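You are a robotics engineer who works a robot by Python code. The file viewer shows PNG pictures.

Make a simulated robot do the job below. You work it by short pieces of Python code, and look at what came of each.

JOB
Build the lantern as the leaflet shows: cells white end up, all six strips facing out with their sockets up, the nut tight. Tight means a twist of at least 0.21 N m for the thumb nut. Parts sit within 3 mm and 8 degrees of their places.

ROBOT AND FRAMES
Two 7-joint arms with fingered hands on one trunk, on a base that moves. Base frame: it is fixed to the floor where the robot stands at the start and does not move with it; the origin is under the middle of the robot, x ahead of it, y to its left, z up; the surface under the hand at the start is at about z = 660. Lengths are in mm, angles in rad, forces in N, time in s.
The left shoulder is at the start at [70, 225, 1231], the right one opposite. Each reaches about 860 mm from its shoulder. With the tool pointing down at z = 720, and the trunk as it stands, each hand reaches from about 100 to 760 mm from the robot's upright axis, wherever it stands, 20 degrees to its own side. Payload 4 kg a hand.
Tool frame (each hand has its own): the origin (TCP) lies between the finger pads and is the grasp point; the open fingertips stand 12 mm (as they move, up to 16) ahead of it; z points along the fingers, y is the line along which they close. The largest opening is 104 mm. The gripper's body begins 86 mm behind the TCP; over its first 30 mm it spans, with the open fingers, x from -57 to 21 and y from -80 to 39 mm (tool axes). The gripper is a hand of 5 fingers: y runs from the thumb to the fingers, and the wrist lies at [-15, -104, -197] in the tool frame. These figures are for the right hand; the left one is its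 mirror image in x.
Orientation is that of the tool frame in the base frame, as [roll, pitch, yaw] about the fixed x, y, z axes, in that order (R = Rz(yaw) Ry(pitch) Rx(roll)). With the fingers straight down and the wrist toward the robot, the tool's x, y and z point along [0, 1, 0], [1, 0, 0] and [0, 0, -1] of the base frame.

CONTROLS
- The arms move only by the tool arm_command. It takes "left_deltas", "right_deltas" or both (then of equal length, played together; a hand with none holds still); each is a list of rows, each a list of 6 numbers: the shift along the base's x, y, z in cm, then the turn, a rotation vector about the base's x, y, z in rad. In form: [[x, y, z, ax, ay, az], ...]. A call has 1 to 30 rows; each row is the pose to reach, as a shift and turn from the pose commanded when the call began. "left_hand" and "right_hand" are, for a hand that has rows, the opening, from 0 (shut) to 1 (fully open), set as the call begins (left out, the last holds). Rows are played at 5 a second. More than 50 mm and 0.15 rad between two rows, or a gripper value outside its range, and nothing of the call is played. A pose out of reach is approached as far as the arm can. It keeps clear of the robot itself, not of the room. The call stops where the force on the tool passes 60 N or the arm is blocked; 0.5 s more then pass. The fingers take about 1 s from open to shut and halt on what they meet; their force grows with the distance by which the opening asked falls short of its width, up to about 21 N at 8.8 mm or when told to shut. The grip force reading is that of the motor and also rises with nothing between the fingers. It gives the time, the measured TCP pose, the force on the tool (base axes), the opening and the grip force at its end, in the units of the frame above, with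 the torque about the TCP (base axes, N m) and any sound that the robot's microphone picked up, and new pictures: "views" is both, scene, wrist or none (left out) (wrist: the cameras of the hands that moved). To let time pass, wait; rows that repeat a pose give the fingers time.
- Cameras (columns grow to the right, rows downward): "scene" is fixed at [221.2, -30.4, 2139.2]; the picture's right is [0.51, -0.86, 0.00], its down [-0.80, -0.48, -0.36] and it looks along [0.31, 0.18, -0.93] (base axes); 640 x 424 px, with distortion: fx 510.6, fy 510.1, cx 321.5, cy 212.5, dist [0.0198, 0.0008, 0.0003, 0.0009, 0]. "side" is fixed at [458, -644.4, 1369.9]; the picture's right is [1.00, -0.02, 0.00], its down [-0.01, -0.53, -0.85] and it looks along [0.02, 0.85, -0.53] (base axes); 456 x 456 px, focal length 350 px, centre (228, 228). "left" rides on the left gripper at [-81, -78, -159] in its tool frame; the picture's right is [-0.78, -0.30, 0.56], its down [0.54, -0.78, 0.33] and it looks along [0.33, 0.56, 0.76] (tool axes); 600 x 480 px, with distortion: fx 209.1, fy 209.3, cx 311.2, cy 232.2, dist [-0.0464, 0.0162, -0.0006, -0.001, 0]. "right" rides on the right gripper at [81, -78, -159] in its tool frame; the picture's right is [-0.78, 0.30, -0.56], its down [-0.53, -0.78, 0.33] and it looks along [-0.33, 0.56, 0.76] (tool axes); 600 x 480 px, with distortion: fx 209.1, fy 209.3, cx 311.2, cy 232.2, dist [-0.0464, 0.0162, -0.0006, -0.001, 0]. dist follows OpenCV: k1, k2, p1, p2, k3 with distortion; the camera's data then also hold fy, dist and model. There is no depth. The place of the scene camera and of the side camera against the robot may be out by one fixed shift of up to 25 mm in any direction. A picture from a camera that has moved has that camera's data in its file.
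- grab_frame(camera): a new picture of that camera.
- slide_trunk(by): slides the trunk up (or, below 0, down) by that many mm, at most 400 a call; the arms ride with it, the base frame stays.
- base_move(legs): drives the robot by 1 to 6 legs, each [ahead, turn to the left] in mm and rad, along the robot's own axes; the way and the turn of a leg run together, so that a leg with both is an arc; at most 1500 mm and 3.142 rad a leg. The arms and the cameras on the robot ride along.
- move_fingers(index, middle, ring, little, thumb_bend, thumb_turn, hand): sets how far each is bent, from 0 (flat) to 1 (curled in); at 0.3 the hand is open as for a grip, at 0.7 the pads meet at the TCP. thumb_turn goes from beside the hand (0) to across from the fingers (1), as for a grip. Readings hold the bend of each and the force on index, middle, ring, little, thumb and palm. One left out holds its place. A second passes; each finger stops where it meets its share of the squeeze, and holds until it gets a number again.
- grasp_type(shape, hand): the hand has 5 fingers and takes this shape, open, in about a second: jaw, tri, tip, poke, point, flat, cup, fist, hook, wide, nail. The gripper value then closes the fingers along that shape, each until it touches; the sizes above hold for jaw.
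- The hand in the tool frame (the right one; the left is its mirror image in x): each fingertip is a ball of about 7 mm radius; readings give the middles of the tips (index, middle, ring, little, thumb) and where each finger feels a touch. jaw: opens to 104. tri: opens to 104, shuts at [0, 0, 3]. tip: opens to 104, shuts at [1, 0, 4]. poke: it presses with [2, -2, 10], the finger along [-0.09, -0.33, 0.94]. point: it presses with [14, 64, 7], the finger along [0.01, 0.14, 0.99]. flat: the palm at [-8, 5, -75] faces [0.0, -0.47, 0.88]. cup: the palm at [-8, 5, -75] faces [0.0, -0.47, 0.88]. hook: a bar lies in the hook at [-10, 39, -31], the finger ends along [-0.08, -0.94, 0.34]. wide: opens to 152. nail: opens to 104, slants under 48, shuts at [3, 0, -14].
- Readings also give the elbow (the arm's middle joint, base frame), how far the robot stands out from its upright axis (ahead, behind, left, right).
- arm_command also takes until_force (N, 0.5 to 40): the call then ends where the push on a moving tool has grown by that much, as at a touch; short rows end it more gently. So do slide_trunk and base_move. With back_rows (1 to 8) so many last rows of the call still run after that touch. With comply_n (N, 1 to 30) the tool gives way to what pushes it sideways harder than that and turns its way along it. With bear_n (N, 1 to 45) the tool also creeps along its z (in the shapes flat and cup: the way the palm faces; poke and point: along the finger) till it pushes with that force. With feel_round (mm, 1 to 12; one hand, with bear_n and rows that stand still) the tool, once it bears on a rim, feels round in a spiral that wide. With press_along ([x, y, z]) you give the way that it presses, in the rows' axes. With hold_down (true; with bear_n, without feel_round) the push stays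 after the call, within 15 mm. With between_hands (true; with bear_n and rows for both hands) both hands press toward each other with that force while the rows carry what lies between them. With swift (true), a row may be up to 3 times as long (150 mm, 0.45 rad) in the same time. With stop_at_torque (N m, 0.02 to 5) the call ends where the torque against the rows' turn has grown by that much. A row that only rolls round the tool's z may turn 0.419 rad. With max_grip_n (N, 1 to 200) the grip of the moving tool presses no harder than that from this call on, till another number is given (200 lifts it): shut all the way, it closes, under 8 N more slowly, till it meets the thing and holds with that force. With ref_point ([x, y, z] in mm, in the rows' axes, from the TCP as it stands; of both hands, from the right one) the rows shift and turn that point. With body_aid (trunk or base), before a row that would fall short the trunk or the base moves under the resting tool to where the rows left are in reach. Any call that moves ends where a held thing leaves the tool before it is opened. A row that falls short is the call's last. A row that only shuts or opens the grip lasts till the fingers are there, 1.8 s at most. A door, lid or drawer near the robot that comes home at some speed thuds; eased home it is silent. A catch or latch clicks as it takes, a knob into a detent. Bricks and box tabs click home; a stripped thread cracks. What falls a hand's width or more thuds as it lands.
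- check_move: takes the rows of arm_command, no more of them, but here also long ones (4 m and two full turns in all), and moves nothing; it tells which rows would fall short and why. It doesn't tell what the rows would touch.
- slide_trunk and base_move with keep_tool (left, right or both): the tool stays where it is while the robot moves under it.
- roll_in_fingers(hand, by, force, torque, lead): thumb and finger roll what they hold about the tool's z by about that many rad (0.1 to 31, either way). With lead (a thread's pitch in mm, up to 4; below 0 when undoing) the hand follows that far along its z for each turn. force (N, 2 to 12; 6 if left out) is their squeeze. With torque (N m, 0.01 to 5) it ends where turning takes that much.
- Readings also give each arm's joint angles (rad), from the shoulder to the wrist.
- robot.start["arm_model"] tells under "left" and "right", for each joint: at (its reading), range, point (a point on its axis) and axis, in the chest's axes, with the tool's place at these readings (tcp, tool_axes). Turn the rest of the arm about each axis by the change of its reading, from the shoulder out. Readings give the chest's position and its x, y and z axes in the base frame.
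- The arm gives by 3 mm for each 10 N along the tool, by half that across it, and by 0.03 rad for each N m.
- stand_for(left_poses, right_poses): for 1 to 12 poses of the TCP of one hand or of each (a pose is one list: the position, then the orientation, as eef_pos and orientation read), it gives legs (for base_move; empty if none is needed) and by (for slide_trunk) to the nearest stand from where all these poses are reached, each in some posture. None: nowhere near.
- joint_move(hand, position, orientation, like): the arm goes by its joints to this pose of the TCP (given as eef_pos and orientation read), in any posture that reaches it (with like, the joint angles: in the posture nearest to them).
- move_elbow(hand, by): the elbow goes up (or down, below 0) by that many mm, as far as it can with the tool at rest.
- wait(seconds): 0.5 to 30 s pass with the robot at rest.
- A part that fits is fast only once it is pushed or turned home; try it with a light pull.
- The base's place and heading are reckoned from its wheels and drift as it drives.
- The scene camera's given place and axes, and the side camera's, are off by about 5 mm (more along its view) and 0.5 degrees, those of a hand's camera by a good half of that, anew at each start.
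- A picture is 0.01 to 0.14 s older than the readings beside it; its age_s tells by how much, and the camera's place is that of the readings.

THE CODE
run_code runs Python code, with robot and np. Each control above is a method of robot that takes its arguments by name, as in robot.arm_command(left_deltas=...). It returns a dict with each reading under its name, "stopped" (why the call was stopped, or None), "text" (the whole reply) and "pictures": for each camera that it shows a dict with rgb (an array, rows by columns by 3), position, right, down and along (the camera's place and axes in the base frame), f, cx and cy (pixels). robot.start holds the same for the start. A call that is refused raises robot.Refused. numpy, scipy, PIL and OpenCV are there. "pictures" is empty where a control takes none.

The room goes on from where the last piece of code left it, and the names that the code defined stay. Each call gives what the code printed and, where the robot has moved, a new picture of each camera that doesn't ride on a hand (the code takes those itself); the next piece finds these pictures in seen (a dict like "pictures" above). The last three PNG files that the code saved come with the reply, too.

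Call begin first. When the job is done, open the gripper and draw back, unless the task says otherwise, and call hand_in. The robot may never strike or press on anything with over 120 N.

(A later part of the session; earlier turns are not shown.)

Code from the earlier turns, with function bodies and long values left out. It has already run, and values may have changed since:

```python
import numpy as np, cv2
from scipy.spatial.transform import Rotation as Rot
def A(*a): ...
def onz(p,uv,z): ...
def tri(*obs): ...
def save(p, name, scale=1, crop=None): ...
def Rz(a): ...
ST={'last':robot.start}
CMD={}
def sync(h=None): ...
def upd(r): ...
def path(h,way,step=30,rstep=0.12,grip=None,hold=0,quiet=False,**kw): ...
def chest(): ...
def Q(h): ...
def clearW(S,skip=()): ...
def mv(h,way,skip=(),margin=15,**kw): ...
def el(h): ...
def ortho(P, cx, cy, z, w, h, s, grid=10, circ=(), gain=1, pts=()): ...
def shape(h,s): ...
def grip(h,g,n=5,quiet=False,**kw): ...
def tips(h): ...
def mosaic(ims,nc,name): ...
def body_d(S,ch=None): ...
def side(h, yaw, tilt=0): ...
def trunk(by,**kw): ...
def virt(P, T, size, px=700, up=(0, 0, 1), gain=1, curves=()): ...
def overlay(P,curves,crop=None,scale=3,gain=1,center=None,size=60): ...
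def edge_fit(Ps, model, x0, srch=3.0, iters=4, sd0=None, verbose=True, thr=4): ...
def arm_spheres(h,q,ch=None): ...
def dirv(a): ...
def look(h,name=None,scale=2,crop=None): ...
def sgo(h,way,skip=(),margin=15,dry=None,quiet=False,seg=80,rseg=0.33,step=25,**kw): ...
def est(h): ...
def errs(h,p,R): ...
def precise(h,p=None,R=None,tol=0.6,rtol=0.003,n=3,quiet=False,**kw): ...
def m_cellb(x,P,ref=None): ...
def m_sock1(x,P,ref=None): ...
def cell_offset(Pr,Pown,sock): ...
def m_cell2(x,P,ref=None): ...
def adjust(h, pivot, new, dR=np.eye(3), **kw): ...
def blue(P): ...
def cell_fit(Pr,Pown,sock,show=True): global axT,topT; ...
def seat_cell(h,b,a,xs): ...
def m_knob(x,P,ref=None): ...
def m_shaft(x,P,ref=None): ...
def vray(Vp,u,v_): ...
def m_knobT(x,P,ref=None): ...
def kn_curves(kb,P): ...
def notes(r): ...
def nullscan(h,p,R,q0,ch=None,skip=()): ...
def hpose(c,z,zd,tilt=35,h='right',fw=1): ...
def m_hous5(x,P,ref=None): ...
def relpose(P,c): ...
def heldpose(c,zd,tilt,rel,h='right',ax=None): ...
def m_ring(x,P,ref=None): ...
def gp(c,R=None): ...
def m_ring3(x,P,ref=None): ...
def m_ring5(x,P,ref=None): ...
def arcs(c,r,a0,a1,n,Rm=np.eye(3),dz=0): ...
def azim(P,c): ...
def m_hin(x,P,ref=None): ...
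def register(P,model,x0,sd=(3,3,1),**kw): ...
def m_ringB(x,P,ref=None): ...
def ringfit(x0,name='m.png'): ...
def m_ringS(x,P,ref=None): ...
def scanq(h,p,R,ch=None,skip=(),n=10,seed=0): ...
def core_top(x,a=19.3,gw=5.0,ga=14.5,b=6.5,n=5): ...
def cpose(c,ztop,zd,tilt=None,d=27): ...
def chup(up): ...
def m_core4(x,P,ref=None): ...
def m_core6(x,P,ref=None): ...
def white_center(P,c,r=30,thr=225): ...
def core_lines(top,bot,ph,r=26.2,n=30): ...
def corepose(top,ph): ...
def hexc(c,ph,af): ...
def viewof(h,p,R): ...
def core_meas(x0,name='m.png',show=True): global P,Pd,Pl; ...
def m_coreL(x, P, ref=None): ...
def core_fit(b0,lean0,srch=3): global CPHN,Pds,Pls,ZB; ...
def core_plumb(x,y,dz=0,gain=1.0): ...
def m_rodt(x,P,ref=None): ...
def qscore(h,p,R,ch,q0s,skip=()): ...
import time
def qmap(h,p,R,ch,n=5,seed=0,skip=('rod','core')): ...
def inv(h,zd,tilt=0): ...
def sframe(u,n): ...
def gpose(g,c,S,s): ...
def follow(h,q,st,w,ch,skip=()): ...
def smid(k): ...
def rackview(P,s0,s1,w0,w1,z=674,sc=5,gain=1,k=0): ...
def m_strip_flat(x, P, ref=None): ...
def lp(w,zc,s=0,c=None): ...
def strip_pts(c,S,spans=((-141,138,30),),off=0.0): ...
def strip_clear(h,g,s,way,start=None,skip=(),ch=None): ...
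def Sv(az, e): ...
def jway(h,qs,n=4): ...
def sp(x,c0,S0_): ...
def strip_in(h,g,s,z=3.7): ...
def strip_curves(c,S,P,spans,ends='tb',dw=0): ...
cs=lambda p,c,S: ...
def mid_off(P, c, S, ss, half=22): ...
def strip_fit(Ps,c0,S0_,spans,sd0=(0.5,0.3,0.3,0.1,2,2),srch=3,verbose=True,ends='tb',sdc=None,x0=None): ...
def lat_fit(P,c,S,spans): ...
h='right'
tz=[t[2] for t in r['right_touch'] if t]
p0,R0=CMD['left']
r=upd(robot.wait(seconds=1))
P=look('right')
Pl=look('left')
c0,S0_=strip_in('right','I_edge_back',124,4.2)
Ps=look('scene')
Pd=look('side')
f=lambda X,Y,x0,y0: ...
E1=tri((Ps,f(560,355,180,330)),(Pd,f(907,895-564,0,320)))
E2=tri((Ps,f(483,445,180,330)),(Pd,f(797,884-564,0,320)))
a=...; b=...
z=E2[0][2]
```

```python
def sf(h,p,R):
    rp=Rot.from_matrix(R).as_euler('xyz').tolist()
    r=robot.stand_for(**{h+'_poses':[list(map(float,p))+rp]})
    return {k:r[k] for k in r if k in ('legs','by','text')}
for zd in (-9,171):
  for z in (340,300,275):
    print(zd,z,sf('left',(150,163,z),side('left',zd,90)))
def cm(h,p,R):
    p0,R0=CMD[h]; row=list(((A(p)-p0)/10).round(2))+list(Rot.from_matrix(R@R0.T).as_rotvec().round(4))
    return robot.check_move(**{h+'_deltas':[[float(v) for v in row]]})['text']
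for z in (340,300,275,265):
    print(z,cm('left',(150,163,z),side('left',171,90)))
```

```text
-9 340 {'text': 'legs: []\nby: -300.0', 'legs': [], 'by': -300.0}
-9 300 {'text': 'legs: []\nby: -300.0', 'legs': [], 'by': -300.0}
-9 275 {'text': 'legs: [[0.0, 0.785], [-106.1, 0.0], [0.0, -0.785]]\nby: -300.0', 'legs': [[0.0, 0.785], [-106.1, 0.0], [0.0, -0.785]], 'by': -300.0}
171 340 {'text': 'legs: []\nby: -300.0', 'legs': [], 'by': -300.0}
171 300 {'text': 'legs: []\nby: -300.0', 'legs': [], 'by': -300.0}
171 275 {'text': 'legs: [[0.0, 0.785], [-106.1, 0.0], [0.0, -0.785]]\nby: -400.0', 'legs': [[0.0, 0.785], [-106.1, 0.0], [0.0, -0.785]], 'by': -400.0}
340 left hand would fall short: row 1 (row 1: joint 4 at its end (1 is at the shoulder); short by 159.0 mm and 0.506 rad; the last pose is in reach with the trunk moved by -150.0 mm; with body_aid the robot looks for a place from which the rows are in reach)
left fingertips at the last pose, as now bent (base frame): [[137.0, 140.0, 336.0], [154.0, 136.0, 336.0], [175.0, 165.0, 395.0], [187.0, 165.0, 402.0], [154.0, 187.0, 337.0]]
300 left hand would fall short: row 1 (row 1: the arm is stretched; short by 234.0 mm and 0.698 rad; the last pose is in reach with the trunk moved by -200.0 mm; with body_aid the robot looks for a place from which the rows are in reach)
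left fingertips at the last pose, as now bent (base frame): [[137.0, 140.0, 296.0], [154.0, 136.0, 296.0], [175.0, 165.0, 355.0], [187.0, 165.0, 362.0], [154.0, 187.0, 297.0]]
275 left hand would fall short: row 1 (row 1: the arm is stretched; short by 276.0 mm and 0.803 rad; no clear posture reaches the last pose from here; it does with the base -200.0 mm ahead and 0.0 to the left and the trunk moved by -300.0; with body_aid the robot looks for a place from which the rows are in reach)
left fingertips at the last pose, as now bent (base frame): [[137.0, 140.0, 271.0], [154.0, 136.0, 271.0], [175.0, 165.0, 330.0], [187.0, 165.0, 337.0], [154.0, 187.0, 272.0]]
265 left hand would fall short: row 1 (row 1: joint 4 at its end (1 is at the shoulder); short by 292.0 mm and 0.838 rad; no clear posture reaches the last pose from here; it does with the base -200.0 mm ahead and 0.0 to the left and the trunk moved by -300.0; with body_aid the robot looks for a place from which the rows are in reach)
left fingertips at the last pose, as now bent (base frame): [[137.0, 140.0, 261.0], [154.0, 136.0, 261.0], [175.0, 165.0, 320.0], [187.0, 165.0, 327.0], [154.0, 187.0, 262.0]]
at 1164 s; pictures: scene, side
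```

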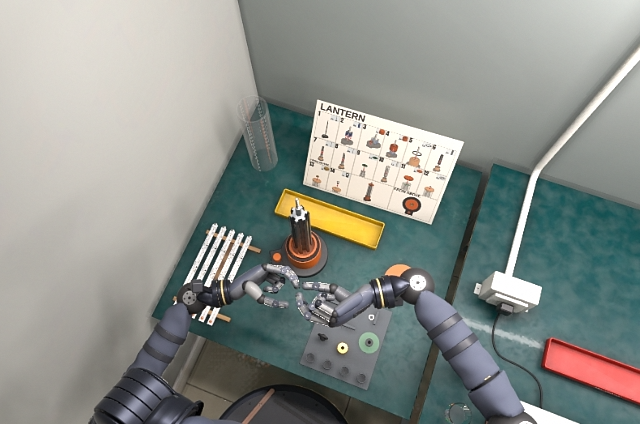

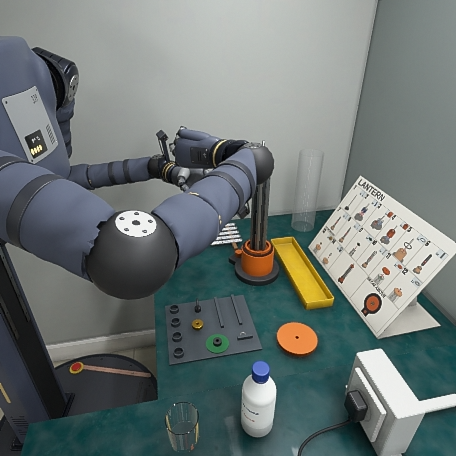

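```python
def ok(h,p,R):
    r=sf(h,p,R); return r.get('legs')==[]
def bis(fn,a,b,n=5):   # a not ok, b ok
    for i in range(n):
        m=(a+b)/2
        if fn(m): b=m
        else: a=m
    return b
t0=time.time()
print(ST['last']['left_shape'],'lowest z',bis(lambda z:ok('left',(150,163,z),side('left',171,90)),272,304))
print('at rim',bis(lambda z:ok('left',(195,156,z),side('left',171,90)),272,304))
d_=dirv(60)
print('radius at z=266',bis(lambda r:ok('left',(*(d_*r)[:2],266),side('left',150,90)),260,388))
print(time.time()-t0, ST['last']['clock'])
```

```text
tri lowest z 277.0
at rim 277.0
radius at z=266 312.0
4.010822296142578 1164.3
at 1164 s; pictures: scene, side
```

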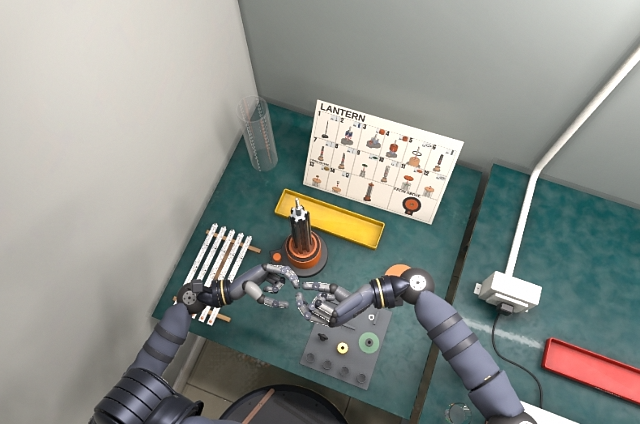

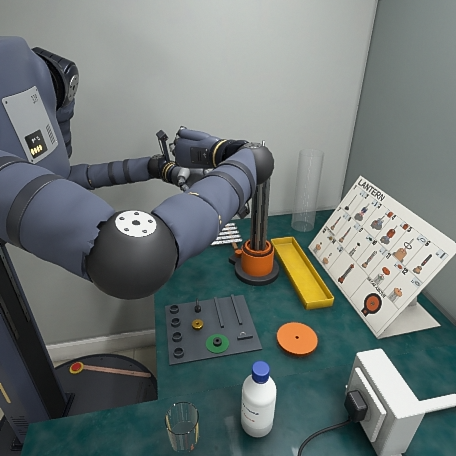

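```python
h='right'
grip(h,0.35,n=1,quiet=True)
sync(h); p0,R0=CMD[h]
way=[(p0-R0[:,2]*70,R0),(A(470,-60,1330),Rz(-25)@R0),(A(430,-120,1520),Rz(-45)@R0)]
sgo(h,way,dry=(Q(h),CMD[h],None)); sgo(h,way)
Pd=look('side')
print('right bench edge',[onz(Pd,uv,660).round() for uv in ((25,425),(90,415),(157,405),(153,230),(156,330))])
clearW_hi=clearW
def d_box(S,lo,hi,R=np.eye(3),o=A(0,0,0)):
    p=(S[:,:3]-o)@R; d=np.maximum(A(lo)-p,p-A(hi)); out=np.linalg.norm(np.maximum(d,0),axis=1)+np.minimum(d.max(1),0); return (out-S[:,3]).min()
LOW={'apron':540}
def clearW_lo(S,skip=()):
    o=[]
    Rt=Rz(10); ot=A(257,105,0)
    o.append((d_box(S,(-3,-330,605),(900,460,664),Rt,ot),'slab'))
    o.append((d_box(S,(20,-330,LOW['apron']),(900,460,640),Rt,ot),'apron'))
    o.append((d_box(S,(0,340,0),(110,460,640),Rt,ot),'leg'))
    o.append((d_box(S,(-220,-100,0),(-45,100,1500)),'column'))
    o.append((((505+0.176*S[:,0]-S[:,1])*0.985-S[:,3]).min(),'lwall'))
    o.append(((S[:,2]-S[:,3]).min(),'floor'))
    if 'deck' not in skip:
        dr=np.hypot(S[:,0],S[:,1])-272; dz=S[:,2]-261
        o.append(((np.hypot(np.maximum(dr,0),np.maximum(dz,0))+np.minimum(np.maximum(dr,dz),0)-S[:,3]).min(),'deck'))
    hi=S[(S[:,2]>670)&(S[:,0]>150)]
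    if len(hi): o.append(clearW_hi(hi,tuple(skip)+('table',)))
    return min(o,key=lambda t:t[0])
```

```text
dry [ 430. -120. 1520.] (116.0, 'arm') 0 elbow moves [] [ 2.07  1.06 -1.22  1.72 -0.31  0.96  1.  ] elbow [ 223. -503. 1340.] arm/body 390 274
R t=1173 p [427.3, -121.1, 1518.5] F [0.5, -0.7, 0.8] T [-0.02, -0.01, 0.0] gap 36.9 grip 0.0 ff [0.0, 0.0, 0.1, 0.0, 0.1, 0.0]  
  q [ 2.032  1.066 -1.183  1.745 -0.325  0.956  1.014] elbow [227.5, -504.0, 1337.8] out [461.0, 270.0, 402.0, 579.0] chest z 1253.1 clear (np.float64(390.7776816509658), 'dev')
right bench edge [array([  56., -241.,  660.]), array([ 181., -223.,  660.]), array([ 318., -204.,  660.]), array([196., 506., 660.]), array([284.,   5., 660.])]
at 1173 s; pictures: scene, side
```

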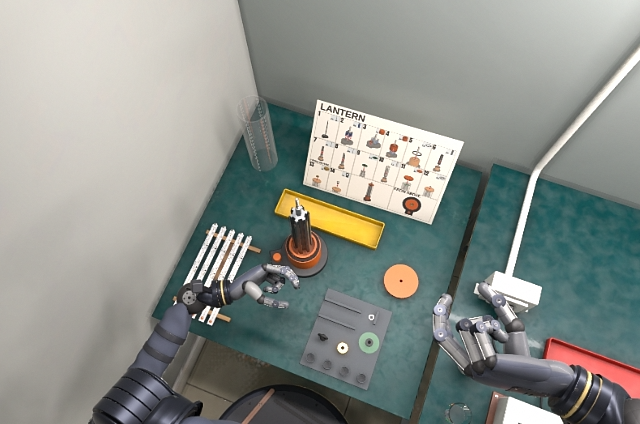

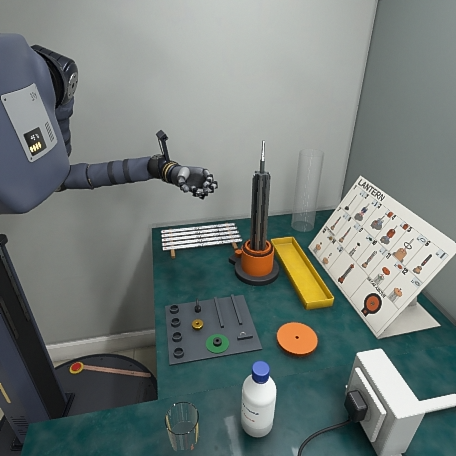

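```python
clearW=clearW_lo
h='left'
up=1400-chest()[0][2]
d=(Q(h),(CMD[h][0]+A(0,0,up),CMD[h][1]),chup(up))
wayD=[(A(340,240,960),side(h,-55,45)),(A(200,290,820),side(h,-30,80)),(A(70,310,720),side(h,-20,90))]
for w in wayD: d=sgo(h,[w],dry=d[:3])
for dz in (0,-100,-200,-300,-400):
    S_=arm_spheres(h,d[0],chup(up+dz))[0]; print(dz,clearW(S_))
dd=(d[0],(d[1][0]+A(0,0,-380),d[1][1]),chup(up-380))
for w in [(A(120,230,330),side(h,-20,90)),(A(185,157,320),side(h,-20,90)),(A(185,157,278),side(h,-20,90))]: dd=sgo(h,[w],dry=dd[:3])
```

```text
dry [340. 240. 960.] (74.3, 'column') 0.0 elbow moves [] [-0.72  0.05  0.24  2.17  0.69 -0.58  0.43] elbow [-133.  247. 1140.] arm/body 74 48
dry [200. 290. 820.] (12.5, 'column') 0 elbow moves [25, 9] [-0.84 -0.13  0.1   1.96 -0.68 -0.67  1.39] elbow [-160.  183. 1167.] arm/body 13 -3
dry [ 70. 310. 720.] (-40.5, 'column') 0 elbow moves [] [-0.8  -0.31  0.33  1.55 -1.11 -0.46  1.74] elbow [-144.  129. 1166.] arm/body -41 -46
0 (np.float64(-40.5364895537075), 'column')
-100 (np.float64(-40.5364895537075), 'column')
-200 (np.float64(-40.5364895537075), 'column')
-300 (np.float64(-40.5364895537075), 'column')
-400 (np.float64(-40.5364895537075), 'column')
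dry [120. 230. 330.] (-53.9, 'column') 0.0 elbow moves [] [-0.72 -0.34  0.13  1.48 -1.28 -0.67  1.9 ] elbow [-120.  116.  772.] arm/body -54 -70
dry [185. 157. 320.] (46.6, 'deck') 0 elbow moves [-41] [-0.2   0.24 -1.02  1.31 -0.53 -1.48  2.45] elbow [ 15. 285. 700.] arm/body 88 75
dry [185. 157. 278.] (4.6, 'deck') 0 elbow moves [] [-0.15  0.16 -1.02  1.07 -0.55 -1.35  2.52] elbow [ 31. 259. 694.] arm/body 86 68
at 1173 s; pictures: none, as the robot has not moved
```

```python
h='left'
for zd,tx,ty in ((-135,110,230),(-170,110,200),(-100,130,290)):
  print('==',zd)
  d=(Q(h),(CMD[h][0]+A(0,0,up),CMD[h][1]),chup(up))
  wayD=[(A(350,190,940),side(h,-90,45)),(A(220,ty,790),side(h,(zd-90)/2,85)),(A(tx,ty,700),side(h,zd,90))]
  for w in wayD: d=sgo(h,[w],dry=d[:3])
  print([ (round(clearW(arm_spheres(h,d[0],chup(up+dz))[0])[0]),clearW(arm_spheres(h,d[0],chup(up+dz))[0])[1]) for dz in (0,-60,-120,-200,-300,-380)])
  dd=(d[0],(d[1][0]+A(0,0,-370),d[1][1]),chup(up-370))
  for w in [(A(185,157,320),side(h,zd,90)),(A(185,157,278),side(h,zd,90))]: dd=sgo(h,[w],dry=dd[:3])
```

```text
== -135
dry [350. 190. 940.] (55.8, 'lwall') 0 elbow moves [] [-0.51  0.44  0.06  1.95  1.23 -0.75 -0.03] elbow [ -58.  366. 1130.] arm/body 57 166
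dry [220. 230. 790.] (84.0, 'lwall') 0 elbow moves [-15] [-0.73  0.29 -0.01  1.81  0.76 -0.52 -0.66] elbow [-126.  318. 1151.] arm/body 92 119
dry [110. 230. 700.] (74.2, 'column') 0.0 elbow moves [-15] [-0.74  0.2   0.03  1.42  1.42 -0.54 -1.86] elbow [-134.  291. 1149.] arm/body 92 93
[(87, 'slab'), (56, 'slab'), (53, 'slab'), (57, 'slab'), (92, 'column'), (47, 'deck')]
dry [185. 157. 320.] (46.6, 'deck') 0 elbow moves [] [-0.57  0.08 -0.05  1.4   1.02 -0.51 -1.52] elbow [-92. 251. 743.] arm/body 79 52
dry [185. 157. 278.] (4.6, 'deck') 0.0 elbow moves [] [-0.47  0.1  -0.1   1.16  1.26 -0.43 -1.76] elbow [-59. 254. 728.] arm/body 84 57
== -170
dry [350. 190. 940.] (55.8, 'lwall') 0 elbow moves [] [-0.51  0.44  0.06  1.95  1.23 -0.75 -0.03] elbow [ -58.  366. 1130.] arm/body 57 166
dry [220. 200. 790.] (67.9, 'lwall') 0 elbow moves [-15] [-0.65  0.39 -0.13  1.8   0.87 -0.62 -0.87] elbow [-100.  346. 1145.] arm/body 69 143
dry [110. 200. 700.] (55.8, 'lwall') 0 elbow moves [-7, -7] [-0.61  0.36 -0.19  1.42  1.21 -0.77 -1.93] elbow [ -92.  336. 1135.] arm/body 81 137
[(81, 'lwall'), (73, 'slab'), (69, 'slab'), (63, 'slab'), (59, 'slab'), (47, 'deck')]
dry [185. 157. 320.] (18.7, 'apron') 0 elbow moves [] [-0.41  0.28 -0.25  1.34  1.06 -0.81 -1.77] elbow [-40. 310. 730.] arm/body 23 112
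dry [185. 157. 278.] (4.6, 'deck') 0.0 elbow moves [] [-0.31  0.23 -0.26  1.1   1.16 -0.75 -1.96] elbow [-11. 293. 717.] arm/body 45 97
== -100
dry [350. 190. 940.] (55.8, 'lwall') 0 elbow moves [] [-0.51  0.44  0.06  1.95  1.23 -0.75 -0.03] elbow [ -58.  366. 1130.] arm/body 57 166
dry [220. 290. 790.] (69.6, 'lwall') 0 elbow moves [-7] [-0.78  0.26  0.11  1.79  0.68 -0.43 -0.4 ] elbow [-138.  312. 1159.] arm/body 96 114
dry [130. 290. 700.] (57.4, 'lwall') 0 elbow moves [] [-0.76  0.42 -0.22  1.41  0.81  0.07 -0.51] elbow [-123.  354. 1166.] arm/body 57 155
[(57, 'lwall'), (26, 'slab'), (23, 'slab'), (38, 'slab'), (57, 'lwall'), (57, 'lwall')]
dry [185. 157. 320.] (28.7, 'column') 0 elbow moves [] [-0.65 -0.08 -0.01  1.41  0.53 -0.14 -0.74] elbow [-113.  199.  756.] arm/body 29 -1
dry [185. 157. 278.] (4.6, 'deck') 0.0 elbow moves [] [-0.54  0.   -0.12  1.17  0.61  0.01 -0.7 ] elbow [-81. 223. 736.] arm/body 53 25
at 1173 s; pictures: none, as the robot has not moved
```

```python
h='left'
trunk(1400-chest()[0][2]); sync('left'); sync('right')
wayD=[(A(350,190,940),side(h,-90,45)),(A(220,230,790),side(h,-112,85)),(A(105,225,700),side(h,-140,90))]
sgo(h,wayD,margin=30)
print([ (round(clearW(arm_spheres(h,Q(h),chup(dz))[0])[0]),clearW(arm_spheres(h,Q(h),chup(dz))[0])[1]) for dz in (0,-60,-120,-200,-300,-360)])
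Pl=look('left','left.png',2)
```

```text
trunk [0.3, -0.5, 1397.2] None
L t=1186 p [103.9, 224.1, 702.3] F [0.6, 0.1, 0.2] T [0.0, 0.01, -0.01] gap 33.7 grip 0.2 ff [0.0, 0.0, 0.0, 0.0, 0.0, 0.0]  
  q [-0.73   0.377 -0.185  1.422  1.562 -0.403 -1.869] elbow [-119.4, 342.7, 1157.9] out [460.0, 270.0, 409.0, 580.0] chest z 1401.3 clear (np.float64(69.17758830066924), 'lwall')
[(69, 'lwall'), (65, 'slab'), (62, 'slab'), (65, 'slab'), (69, 'lwall'), (69, 'deck')]
at 1186 s; pictures: scene, side, left.png
```

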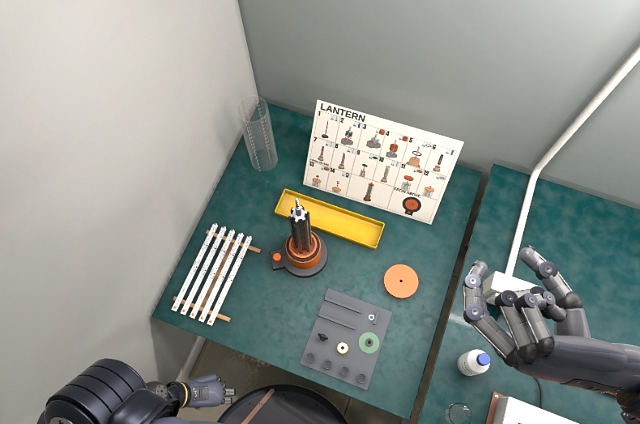

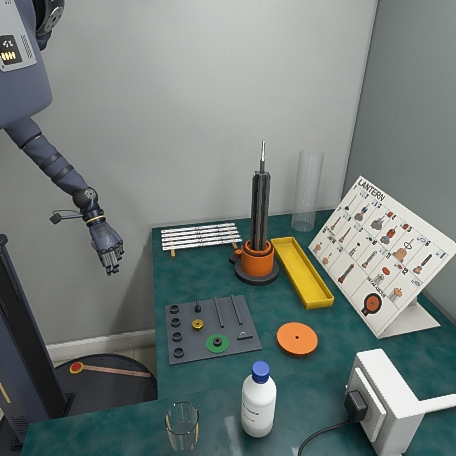

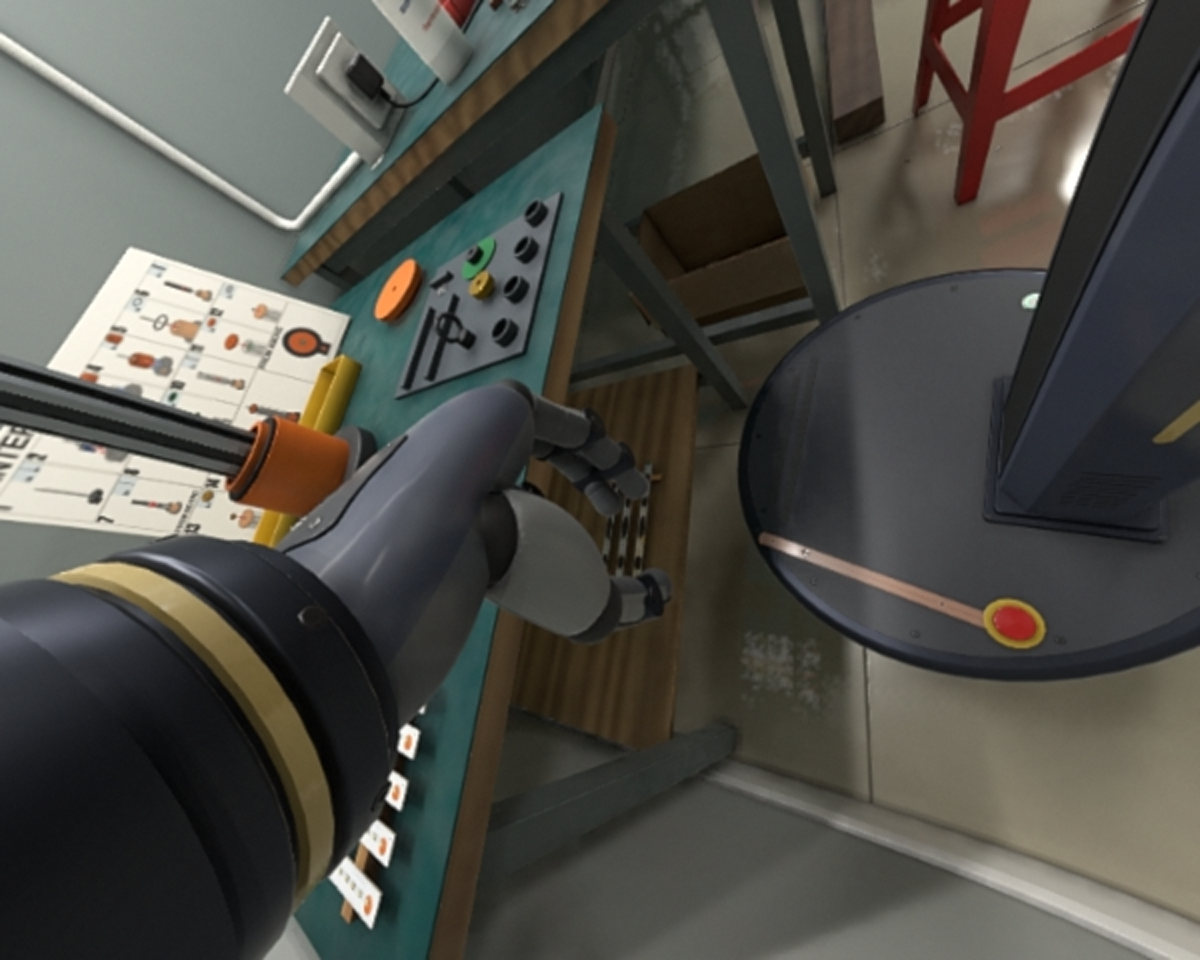

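```python
h='left'
Pq=[Pl]
r=trunk(-200,until_force=8); sync('left'); sync('right'); Pq.append(look('left')); el('left')
r=trunk(-160,until_force=8); sync('left'); sync('right'); Pq.append(look('left','left.png',2)); el('left'); el('right')
save(Pq[1],'left1.png',2)
```

```text
trunk [-0.3, -0.1, 1203.5] None
  q [-0.726  0.37  -0.182  1.415  1.562 -0.408 -1.874] elbow [-122.2, 341.9, 959.3] out [461.0, 270.0, 407.0, 580.0] chest z 1203.5 clear (np.float64(64.48876539304615), 'slab')
trunk [0.2, 0.4, 1040.5] None
  q [-0.731  0.377 -0.185  1.426  1.555 -0.403 -1.861] elbow [-118.4, 343.4, 800.1] out [461.0, 270.0, 409.0, 580.0] chest z 1040.5 clear (np.float64(68.24982656461407), 'lwall')
  q [ 2.037  1.07  -1.192  1.749 -0.318  0.953  1.007] elbow [224.5, -507.3, 1125.1] out [461.0, 270.0, 409.0, 580.0] chest z 1040.5 clear (np.float64(184.81913077010802), 'dev')
at 1210 s; pictures: scene, side, left.png, left1.png
```

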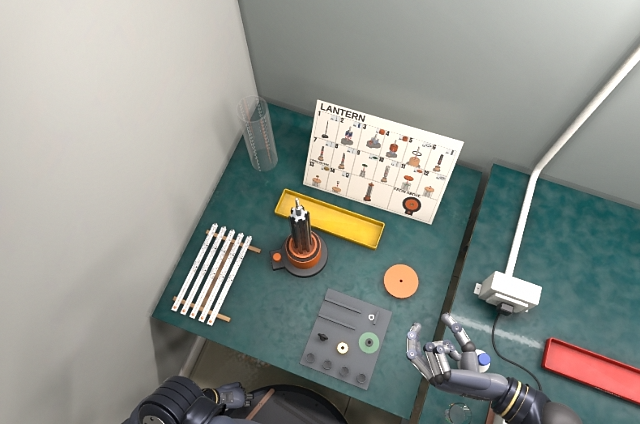

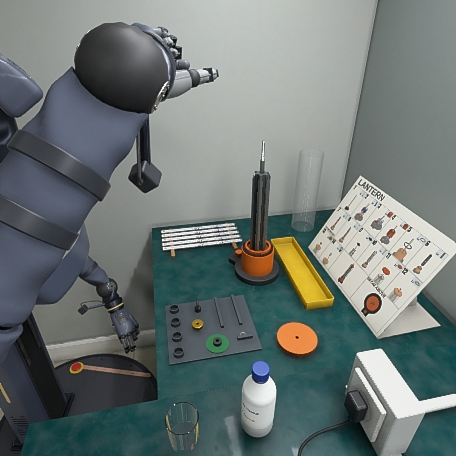

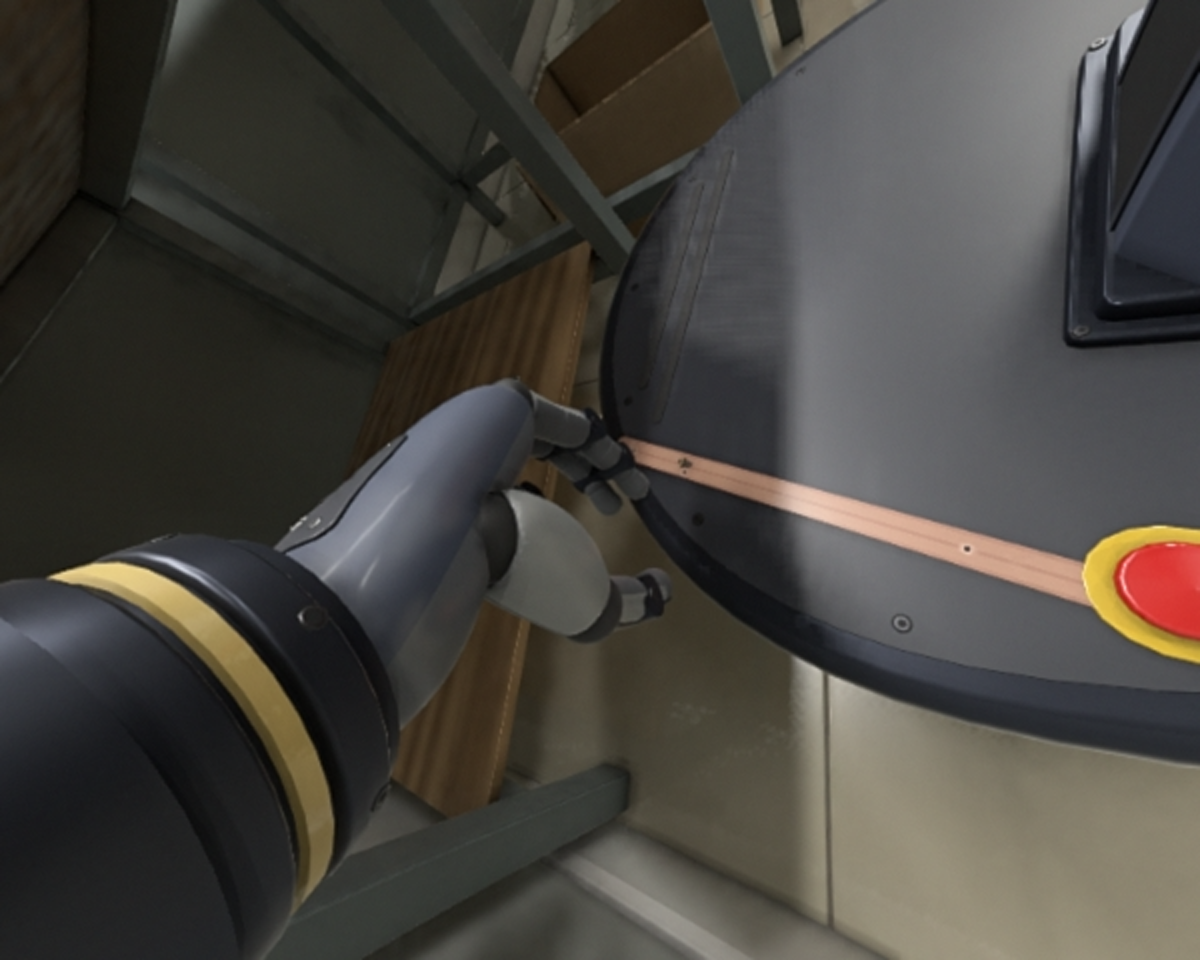

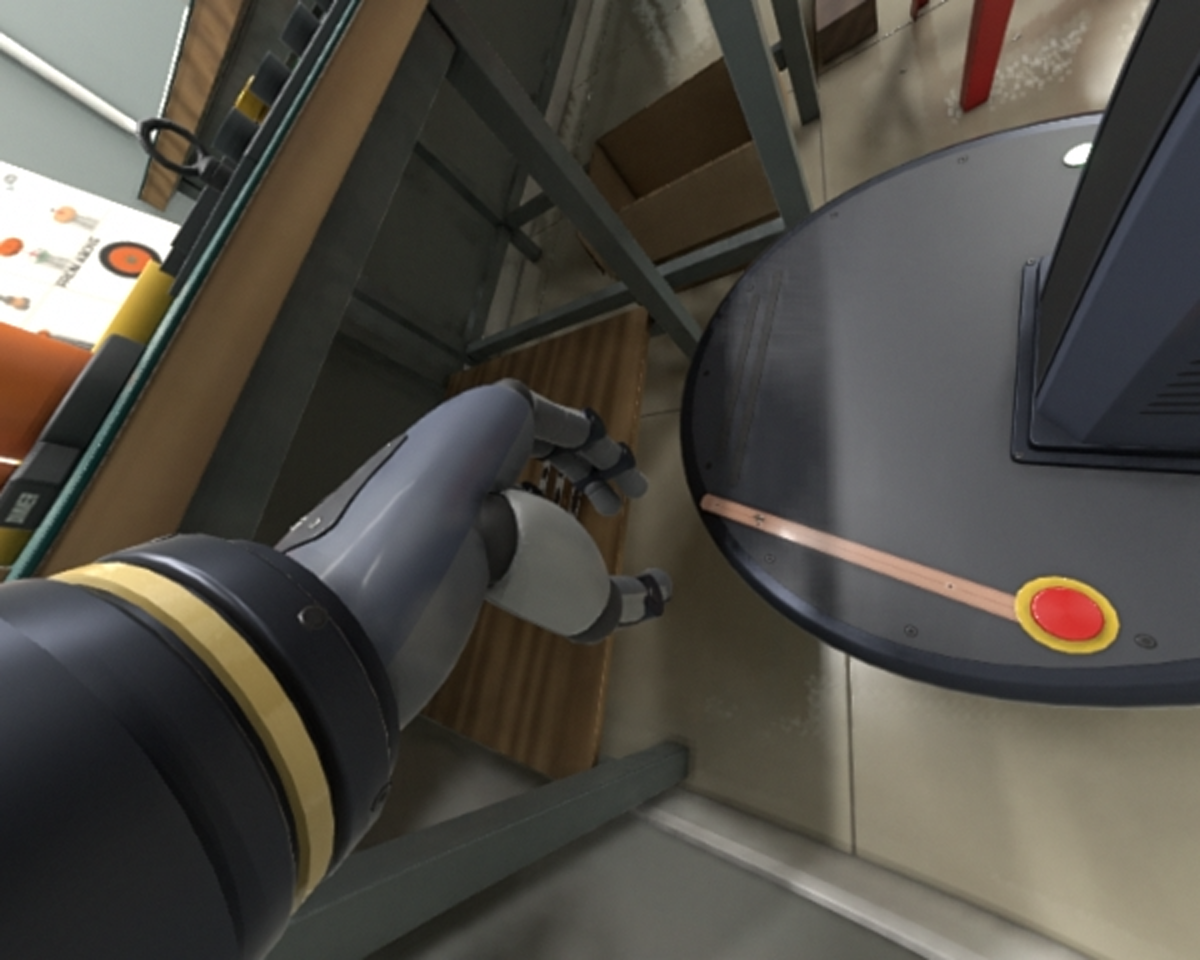

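```python
g=lambda x,y:((x-0.5)/2,(y-0.5)/2)
def T3(*pts): 
    r=tri(*[(p,g(*u)) for p,u in zip(Pq,pts) if u is not None]); return r[0].round(1),np.round(r[1],1)
print('solder',T3((805,551),(759,520),(685,463)))
print('hole',T3((942,604),(950,585),(967,549)))
print('screwA',T3((915,634),(910,631),(902,623)))
print('screwB',T3((815,581),(769,557),(698,519)))
print('screwC',T3((760,437),(708,372),(635,287)))
print('shelf corner R',T3((696,366),(647,308),(591,242)))
print('shelf corner L',T3((671,738),(597,765),(497,798)))
print('leg foot',T3((735,731),(690,746),(629,769)))
print('apron low R',T3(None,(418,140),(128,205)))
zs=262
mosaic([ortho(Pq[2],70,160,zs,330,330,2.8,grid=20,gain=1.3)],1,'m.png')
mosaic([overlay(Pq[0],[],crop=(280,215,350,300),scale=9,gain=1.6)],1,'m2.png')
```

```text
solder (array([131.6, 163.9, 263.1]), array([1.8, 1.5, 0.7]))
hole (array([-22.4, 189.4, 249.5]), array([0.5, 0.6, 0.2]))
screwA (array([ -0.7, 230.6, 257.3]), array([0.4, 0.1, 0.3]))
screwB (array([113.9, 198.7, 261.6]), array([1.3, 1.2, 1.4]))
screwC (array([227.4,   0.3, 262.1]), array([0.7, 1.8, 1.7]))
shelf corner R (array([ 431.8, -189.7,  172.3]), array([0.4, 0.8, 0.4]))
shelf corner L (array([304.8, 493.3, 159.4]), array([0.6, 0.8, 0.9]))
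leg foot (array([260.3, 483.1, -11. ]), array([5.9, 4.3, 3.9]))
apron low R (array([166.9, 145.6, 573.6]), array([67.2, 67.2]))
at 1210 s; pictures: m.png, m2.png
```

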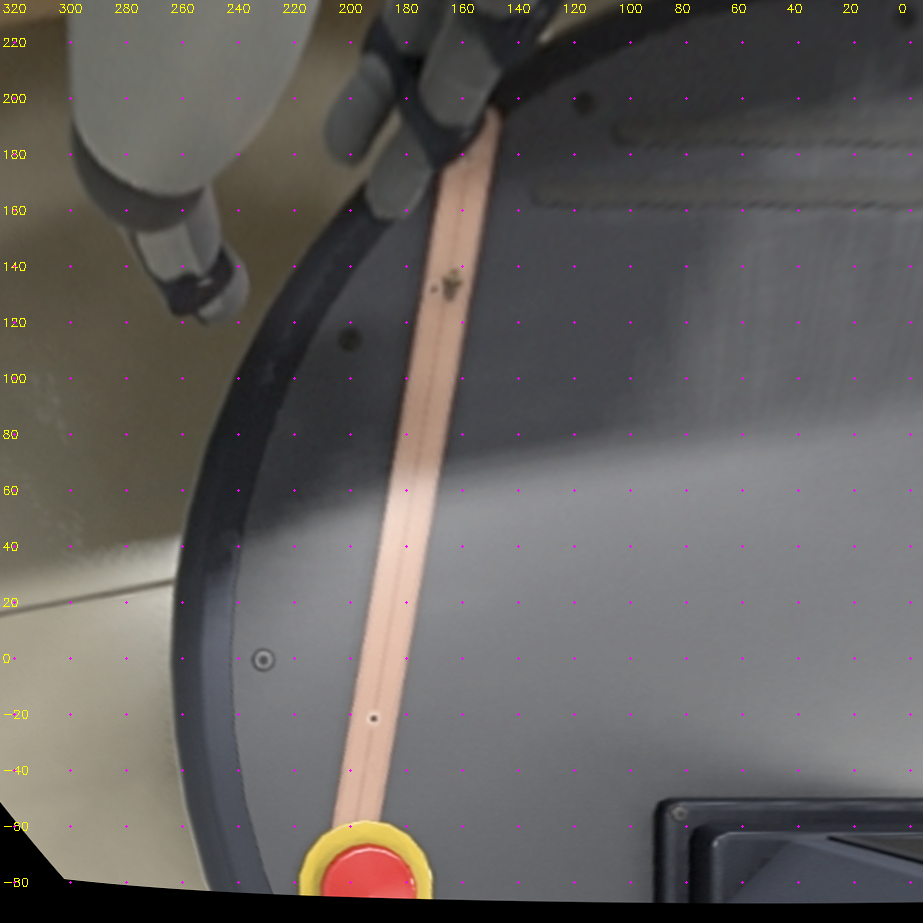

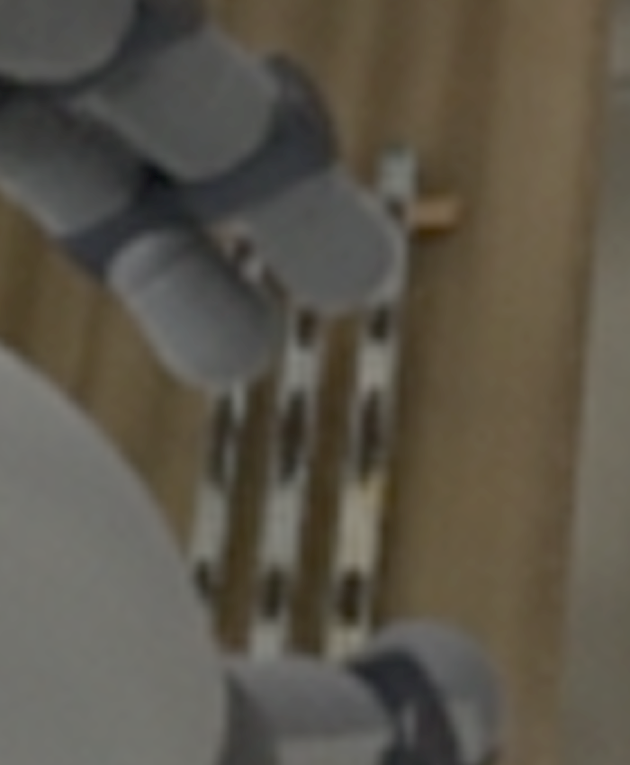

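```python
def clearW_lo(S,skip=()):
    o=[]
    Rt=Rz(10); ot=A(257,105,0)
    o.append((d_box(S,(-3,-330,605),(900,460,664),Rt,ot),'slab'))
    o.append((d_box(S,(20,-330,LOW['apron']),(900,460,640),Rt,ot),'apron'))
    o.append((d_box(S,(25,345,0),(110,460,640),Rt,ot),'leg'))
    o.append((d_box(S,(112,-330,0),(900,460,195),Rt,ot),'shelf'))
    o.append((d_box(S,(-220,-95,0),(-48,95,1500)),'column'))
    o.append((((505+0.176*S[:,0]-S[:,1])*0.985-S[:,3]).min(),'lwall'))
    o.append(((S[:,2]-S[:,3]).min(),'floor'))
    o.append((d_box(S,(-108,165,0),(-55,222,285)),'estop'))
    if 'deck' not in skip:
        dr=np.hypot(S[:,0],S[:,1])-272; dz=S[:,2]-261
        o.append(((np.hypot(np.maximum(dr,0),np.maximum(dz,0))+np.minimum(np.maximum(dr,dz),0)-S[:,3]).min(),'deck'))
    hi=S[(S[:,2]>670)&(S[:,0]>150)]
    if len(hi): o.append(clearW_hi(hi,tuple(skip)+('table',)))
    return min(o,key=lambda t:t[0])
clearW=clearW_lo
h='left'
shape(h,'poke'); print(tips(h))
FC=A(56,177.4,264); FU=dirv(-10.2)
Rp=side(h,-135,90); PK=A(-2,-2,10)
def pk(s,z,w=0): 
    c=FC+FU*s+dirv(79.8)*w; return (A(c[0],c[1],z)-Rp@PK,Rp)
print('lowest allowed tip z',bis(lambda z:ok(h,*pk(120,z)),255,287))
sgo(h,[pk(120,310)],margin=20); el(h)
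precise(h,*pk(120,280),skip=('deck',))
Pl=look('left','left.png',2)
for z in (272,268,266,264,262):
    print(z,cm(h,*pk(120,z)).split('\n')[0])
```

```text
[[ -2.    5.5   3.5]
 [  8.9  -4.4 -44.9]
 [ 25.   -7.7 -48.9]
 [ 38.   -7.9 -54.8]
 [ -9.4   0.7 -39.6]]
lowest allowed tip z 267.0
L t=1214 p [177.3, 155.7, 320.7] F [0.2, 0.9, -0.3] T [-0.01, 0.04, 0.0] gap 0.0 grip 0.0 ff [0.0, 0.1, 0.1, 0.0, 0.0, 0.0]  
  q [-0.539  0.218 -0.246  1.344  1.101 -0.358 -1.422] elbow [-79.9, 288.8, 754.8] out [461.0, 270.0, 356.0, 580.0] chest z 1040.5 clear (np.float64(47.257848373322986), 'deck')
  q [-0.539  0.218 -0.246  1.344  1.101 -0.358 -1.422] elbow [-79.9, 288.8, 754.8] out [461.0, 270.0, 356.0, 580.0] chest z 1040.5 clear (np.float64(47.257848373322986), 'deck')
precise left 2 [176.9 156.1 290. ] err [ 0.31 -1.17 -0.49] [ 0.28 -0.32 -0.1 ]
272 every row is in reach
268 every row is in reach
266 every row is in reach
264 every row is in reach
262 left hand would fall short: row 1 (row 1: the arm would meet the robot's body; short by 3.0 mm and 0.0 rad; no clear posture reaches the last pose from here; it does with the base -100.0 mm ahead and 0.0 to the left; with body_aid the robot looks for a place from which the rows are in reach)
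at 1217 s; pictures: scene, side, left.png
```

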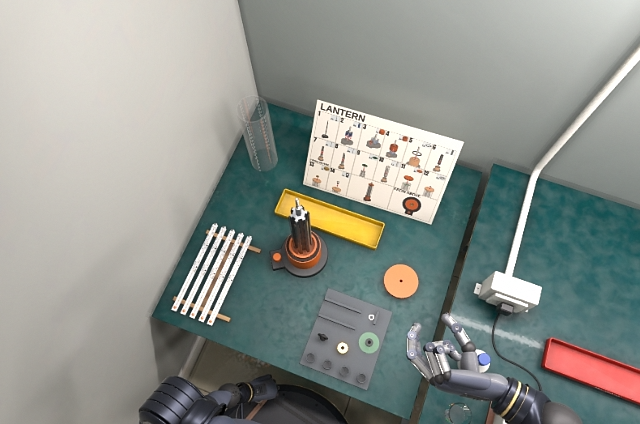

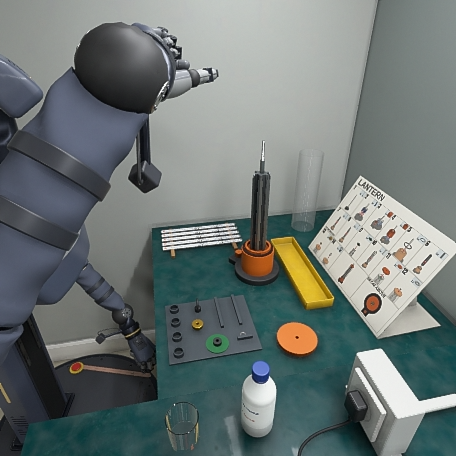

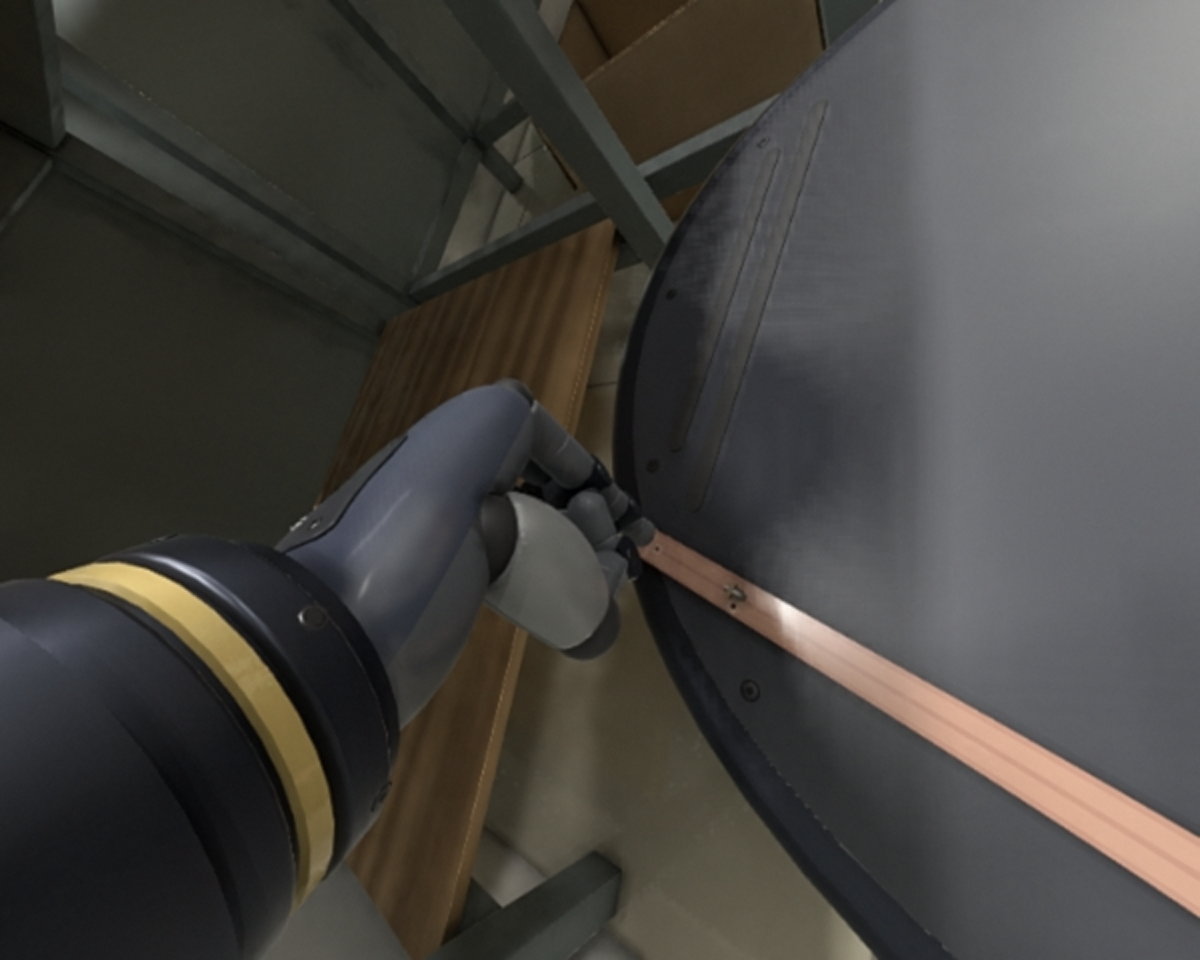

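```python
h='left'
Pq.append(Pl)
print('solder',T3(None,None,(685,463),(735,593)),'screwB',T3(None,None,(698,519),(750,690)))
PK=A(-2,5.5,10.3)
def m_fs(x,P,ref=None):
    c=FC+dirv(79.8)*x[0]+A(0,0,x[2]); u=dirv(-10.2+x[1]); w=dirv(79.8+x[1])
    return [c+np.linspace(-60,105,30)[:,None]*u+sg*x[3]*w+A(0,0,1)*np.linspace(-60,105,30)[:,None]*0.008 for sg in (1,-1)]
xf=edge_fit([dict(Pl,nomask=1)],m_fs,(0,0,-0.5,8),sd0=(3,2,0.2,0.5),srch=3)
FC=FC+dirv(79.8)*xf[0]
precise(h,*pk(128,272),skip=('deck',))
r=mv(h,[pk(128,262.5)],skip=('deck',),until_force=1.0,step=0.7,hold=2); print(r['stopped'],r.get('left_touch'),est(h)[0]+Rp@PK)
print(r['text'][-600:])
Pl=look('left'); mosaic([virt(Pl,FC+FU*125,90,800,gain=1.6)['rgb']],1,'m.png')
```

```text
solder (array([133.2, 163.8, 261.6]), array([0.1, 0.1])) screwB (array([116.4, 199.5, 256.9]), array([0.2, 0.2]))
fit [ 0.18  0.59 -0.5   8.11] n 56 med px 0.02
precise left 2 [179.5 160.2 282.3] err [ 0.64  0.18 -0.64] [ 0.06  0.1  -0.07]
L t=1222 p [178.7, 160.3, 274.5] F [0.6, 0.3, 0.4] T [-0.01, -0.03, 0.01] gap 0.0 grip 0.1 ff [0.3, 0.0, 0.1, 0.1, 0.1, 0.0] STOP: stopped in row 13 (left hand): the force on the tool changed by as much as was asked; the commanded pose now lies on the row's line, as far along as the tool got 
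stopped in row 13 (left hand): the force on the tool changed by as much as was asked; the commanded pose now lies on the row's line, as far along as the tool got [[-5.0, 3.7, 11.1], None, None, None, None] [181.588 154.393 264.822]
.2, 3.7]]
right_joint angles: [2.039, 1.068, -1.192, 1.747, -0.318, 0.955, 1.007]
right_elbow: [224.3, -506.9, 1125.6]
left joints allow a turn about the tool's z of: [1.047, -0.524]
trunk travel left (down, up): [-535.0, 405.0]
robot x, y, heading: [0.1, -0.2, -0.0]
stands out: [461.0, 270.0, 348.0, 580.0]
chest position: [1.1, -0.5, 1040.7]
chest axes: [[1.0, 0.0, -0.0001], [0.0, 1.0, 0.0001], [0.0001, -0.0001, 1.0]]
stops so far: 2
stopped in row 13 (left hand): the force on the tool changed by as much as was asked; the commanded pose now lies on the row's line, as far along as the tool got
at 1223 s; pictures: scene, side, m.png
```

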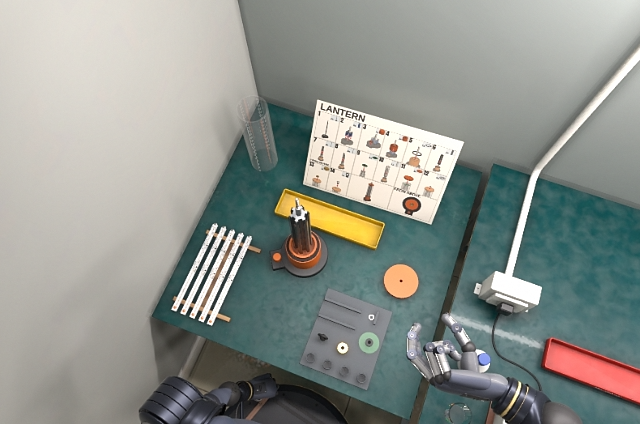

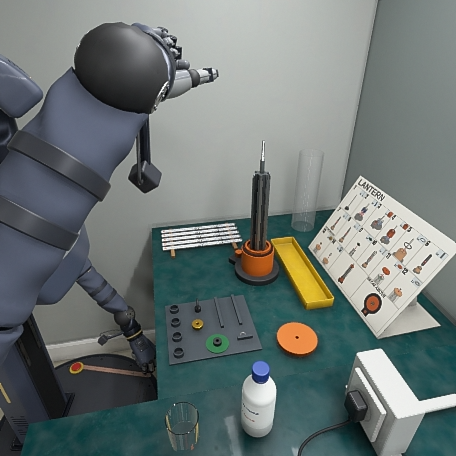

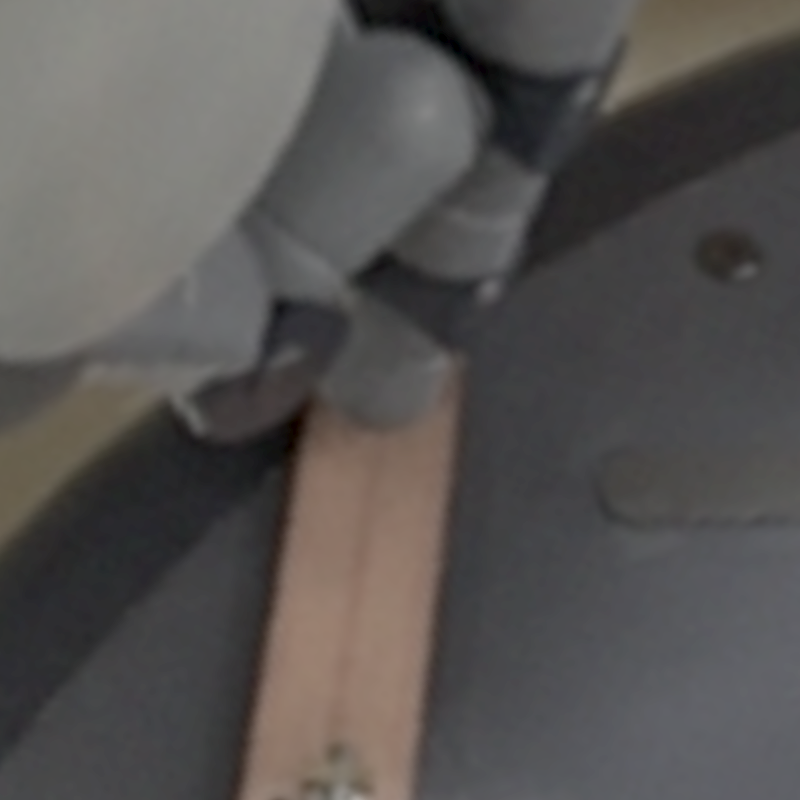

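```python
h='left'
p0,R0=CMD[h]
def deckview(P,z=263,**kw): return ortho(P,150,160,z,240,180,3.4,grid=20,gain=1.5)
Pa=look('left')
r=path(h,[(p0+A(0,0,-0.8),R0)],hold=2); print(r.get('left_touch'))
p0,R0=CMD[h]
r=path(h,[(p0+FU*12,R0)],step=1.5,hold=1); print(r.get('left_touch'),r['text'].split('\n')[-1])
Pb=look('left')
mosaic([deckview(Pa),deckview(Pb)],2,'m.png')
```

```text
L t=1224 p [178.6, 160.4, 274.4] F [-0.2, -0.3, -0.1] T [0.01, 0.01, 0.02] gap 0.0 grip 0.0 ff [0.0, 0.2, 0.0, 0.0, 0.0, 0.0]  
None
L t=1226 p [190.4, 156.6, 274.4] F [-0.2, -0.9, 0.8] T [-0.01, 0.0, 0.04] gap 0.0 grip 0.0 ff [0.1, 0.1, 0.1, 0.0, 0.1, 0.0]  
None stops so far: 2
at 1226 s; pictures: scene, side, m.png
```

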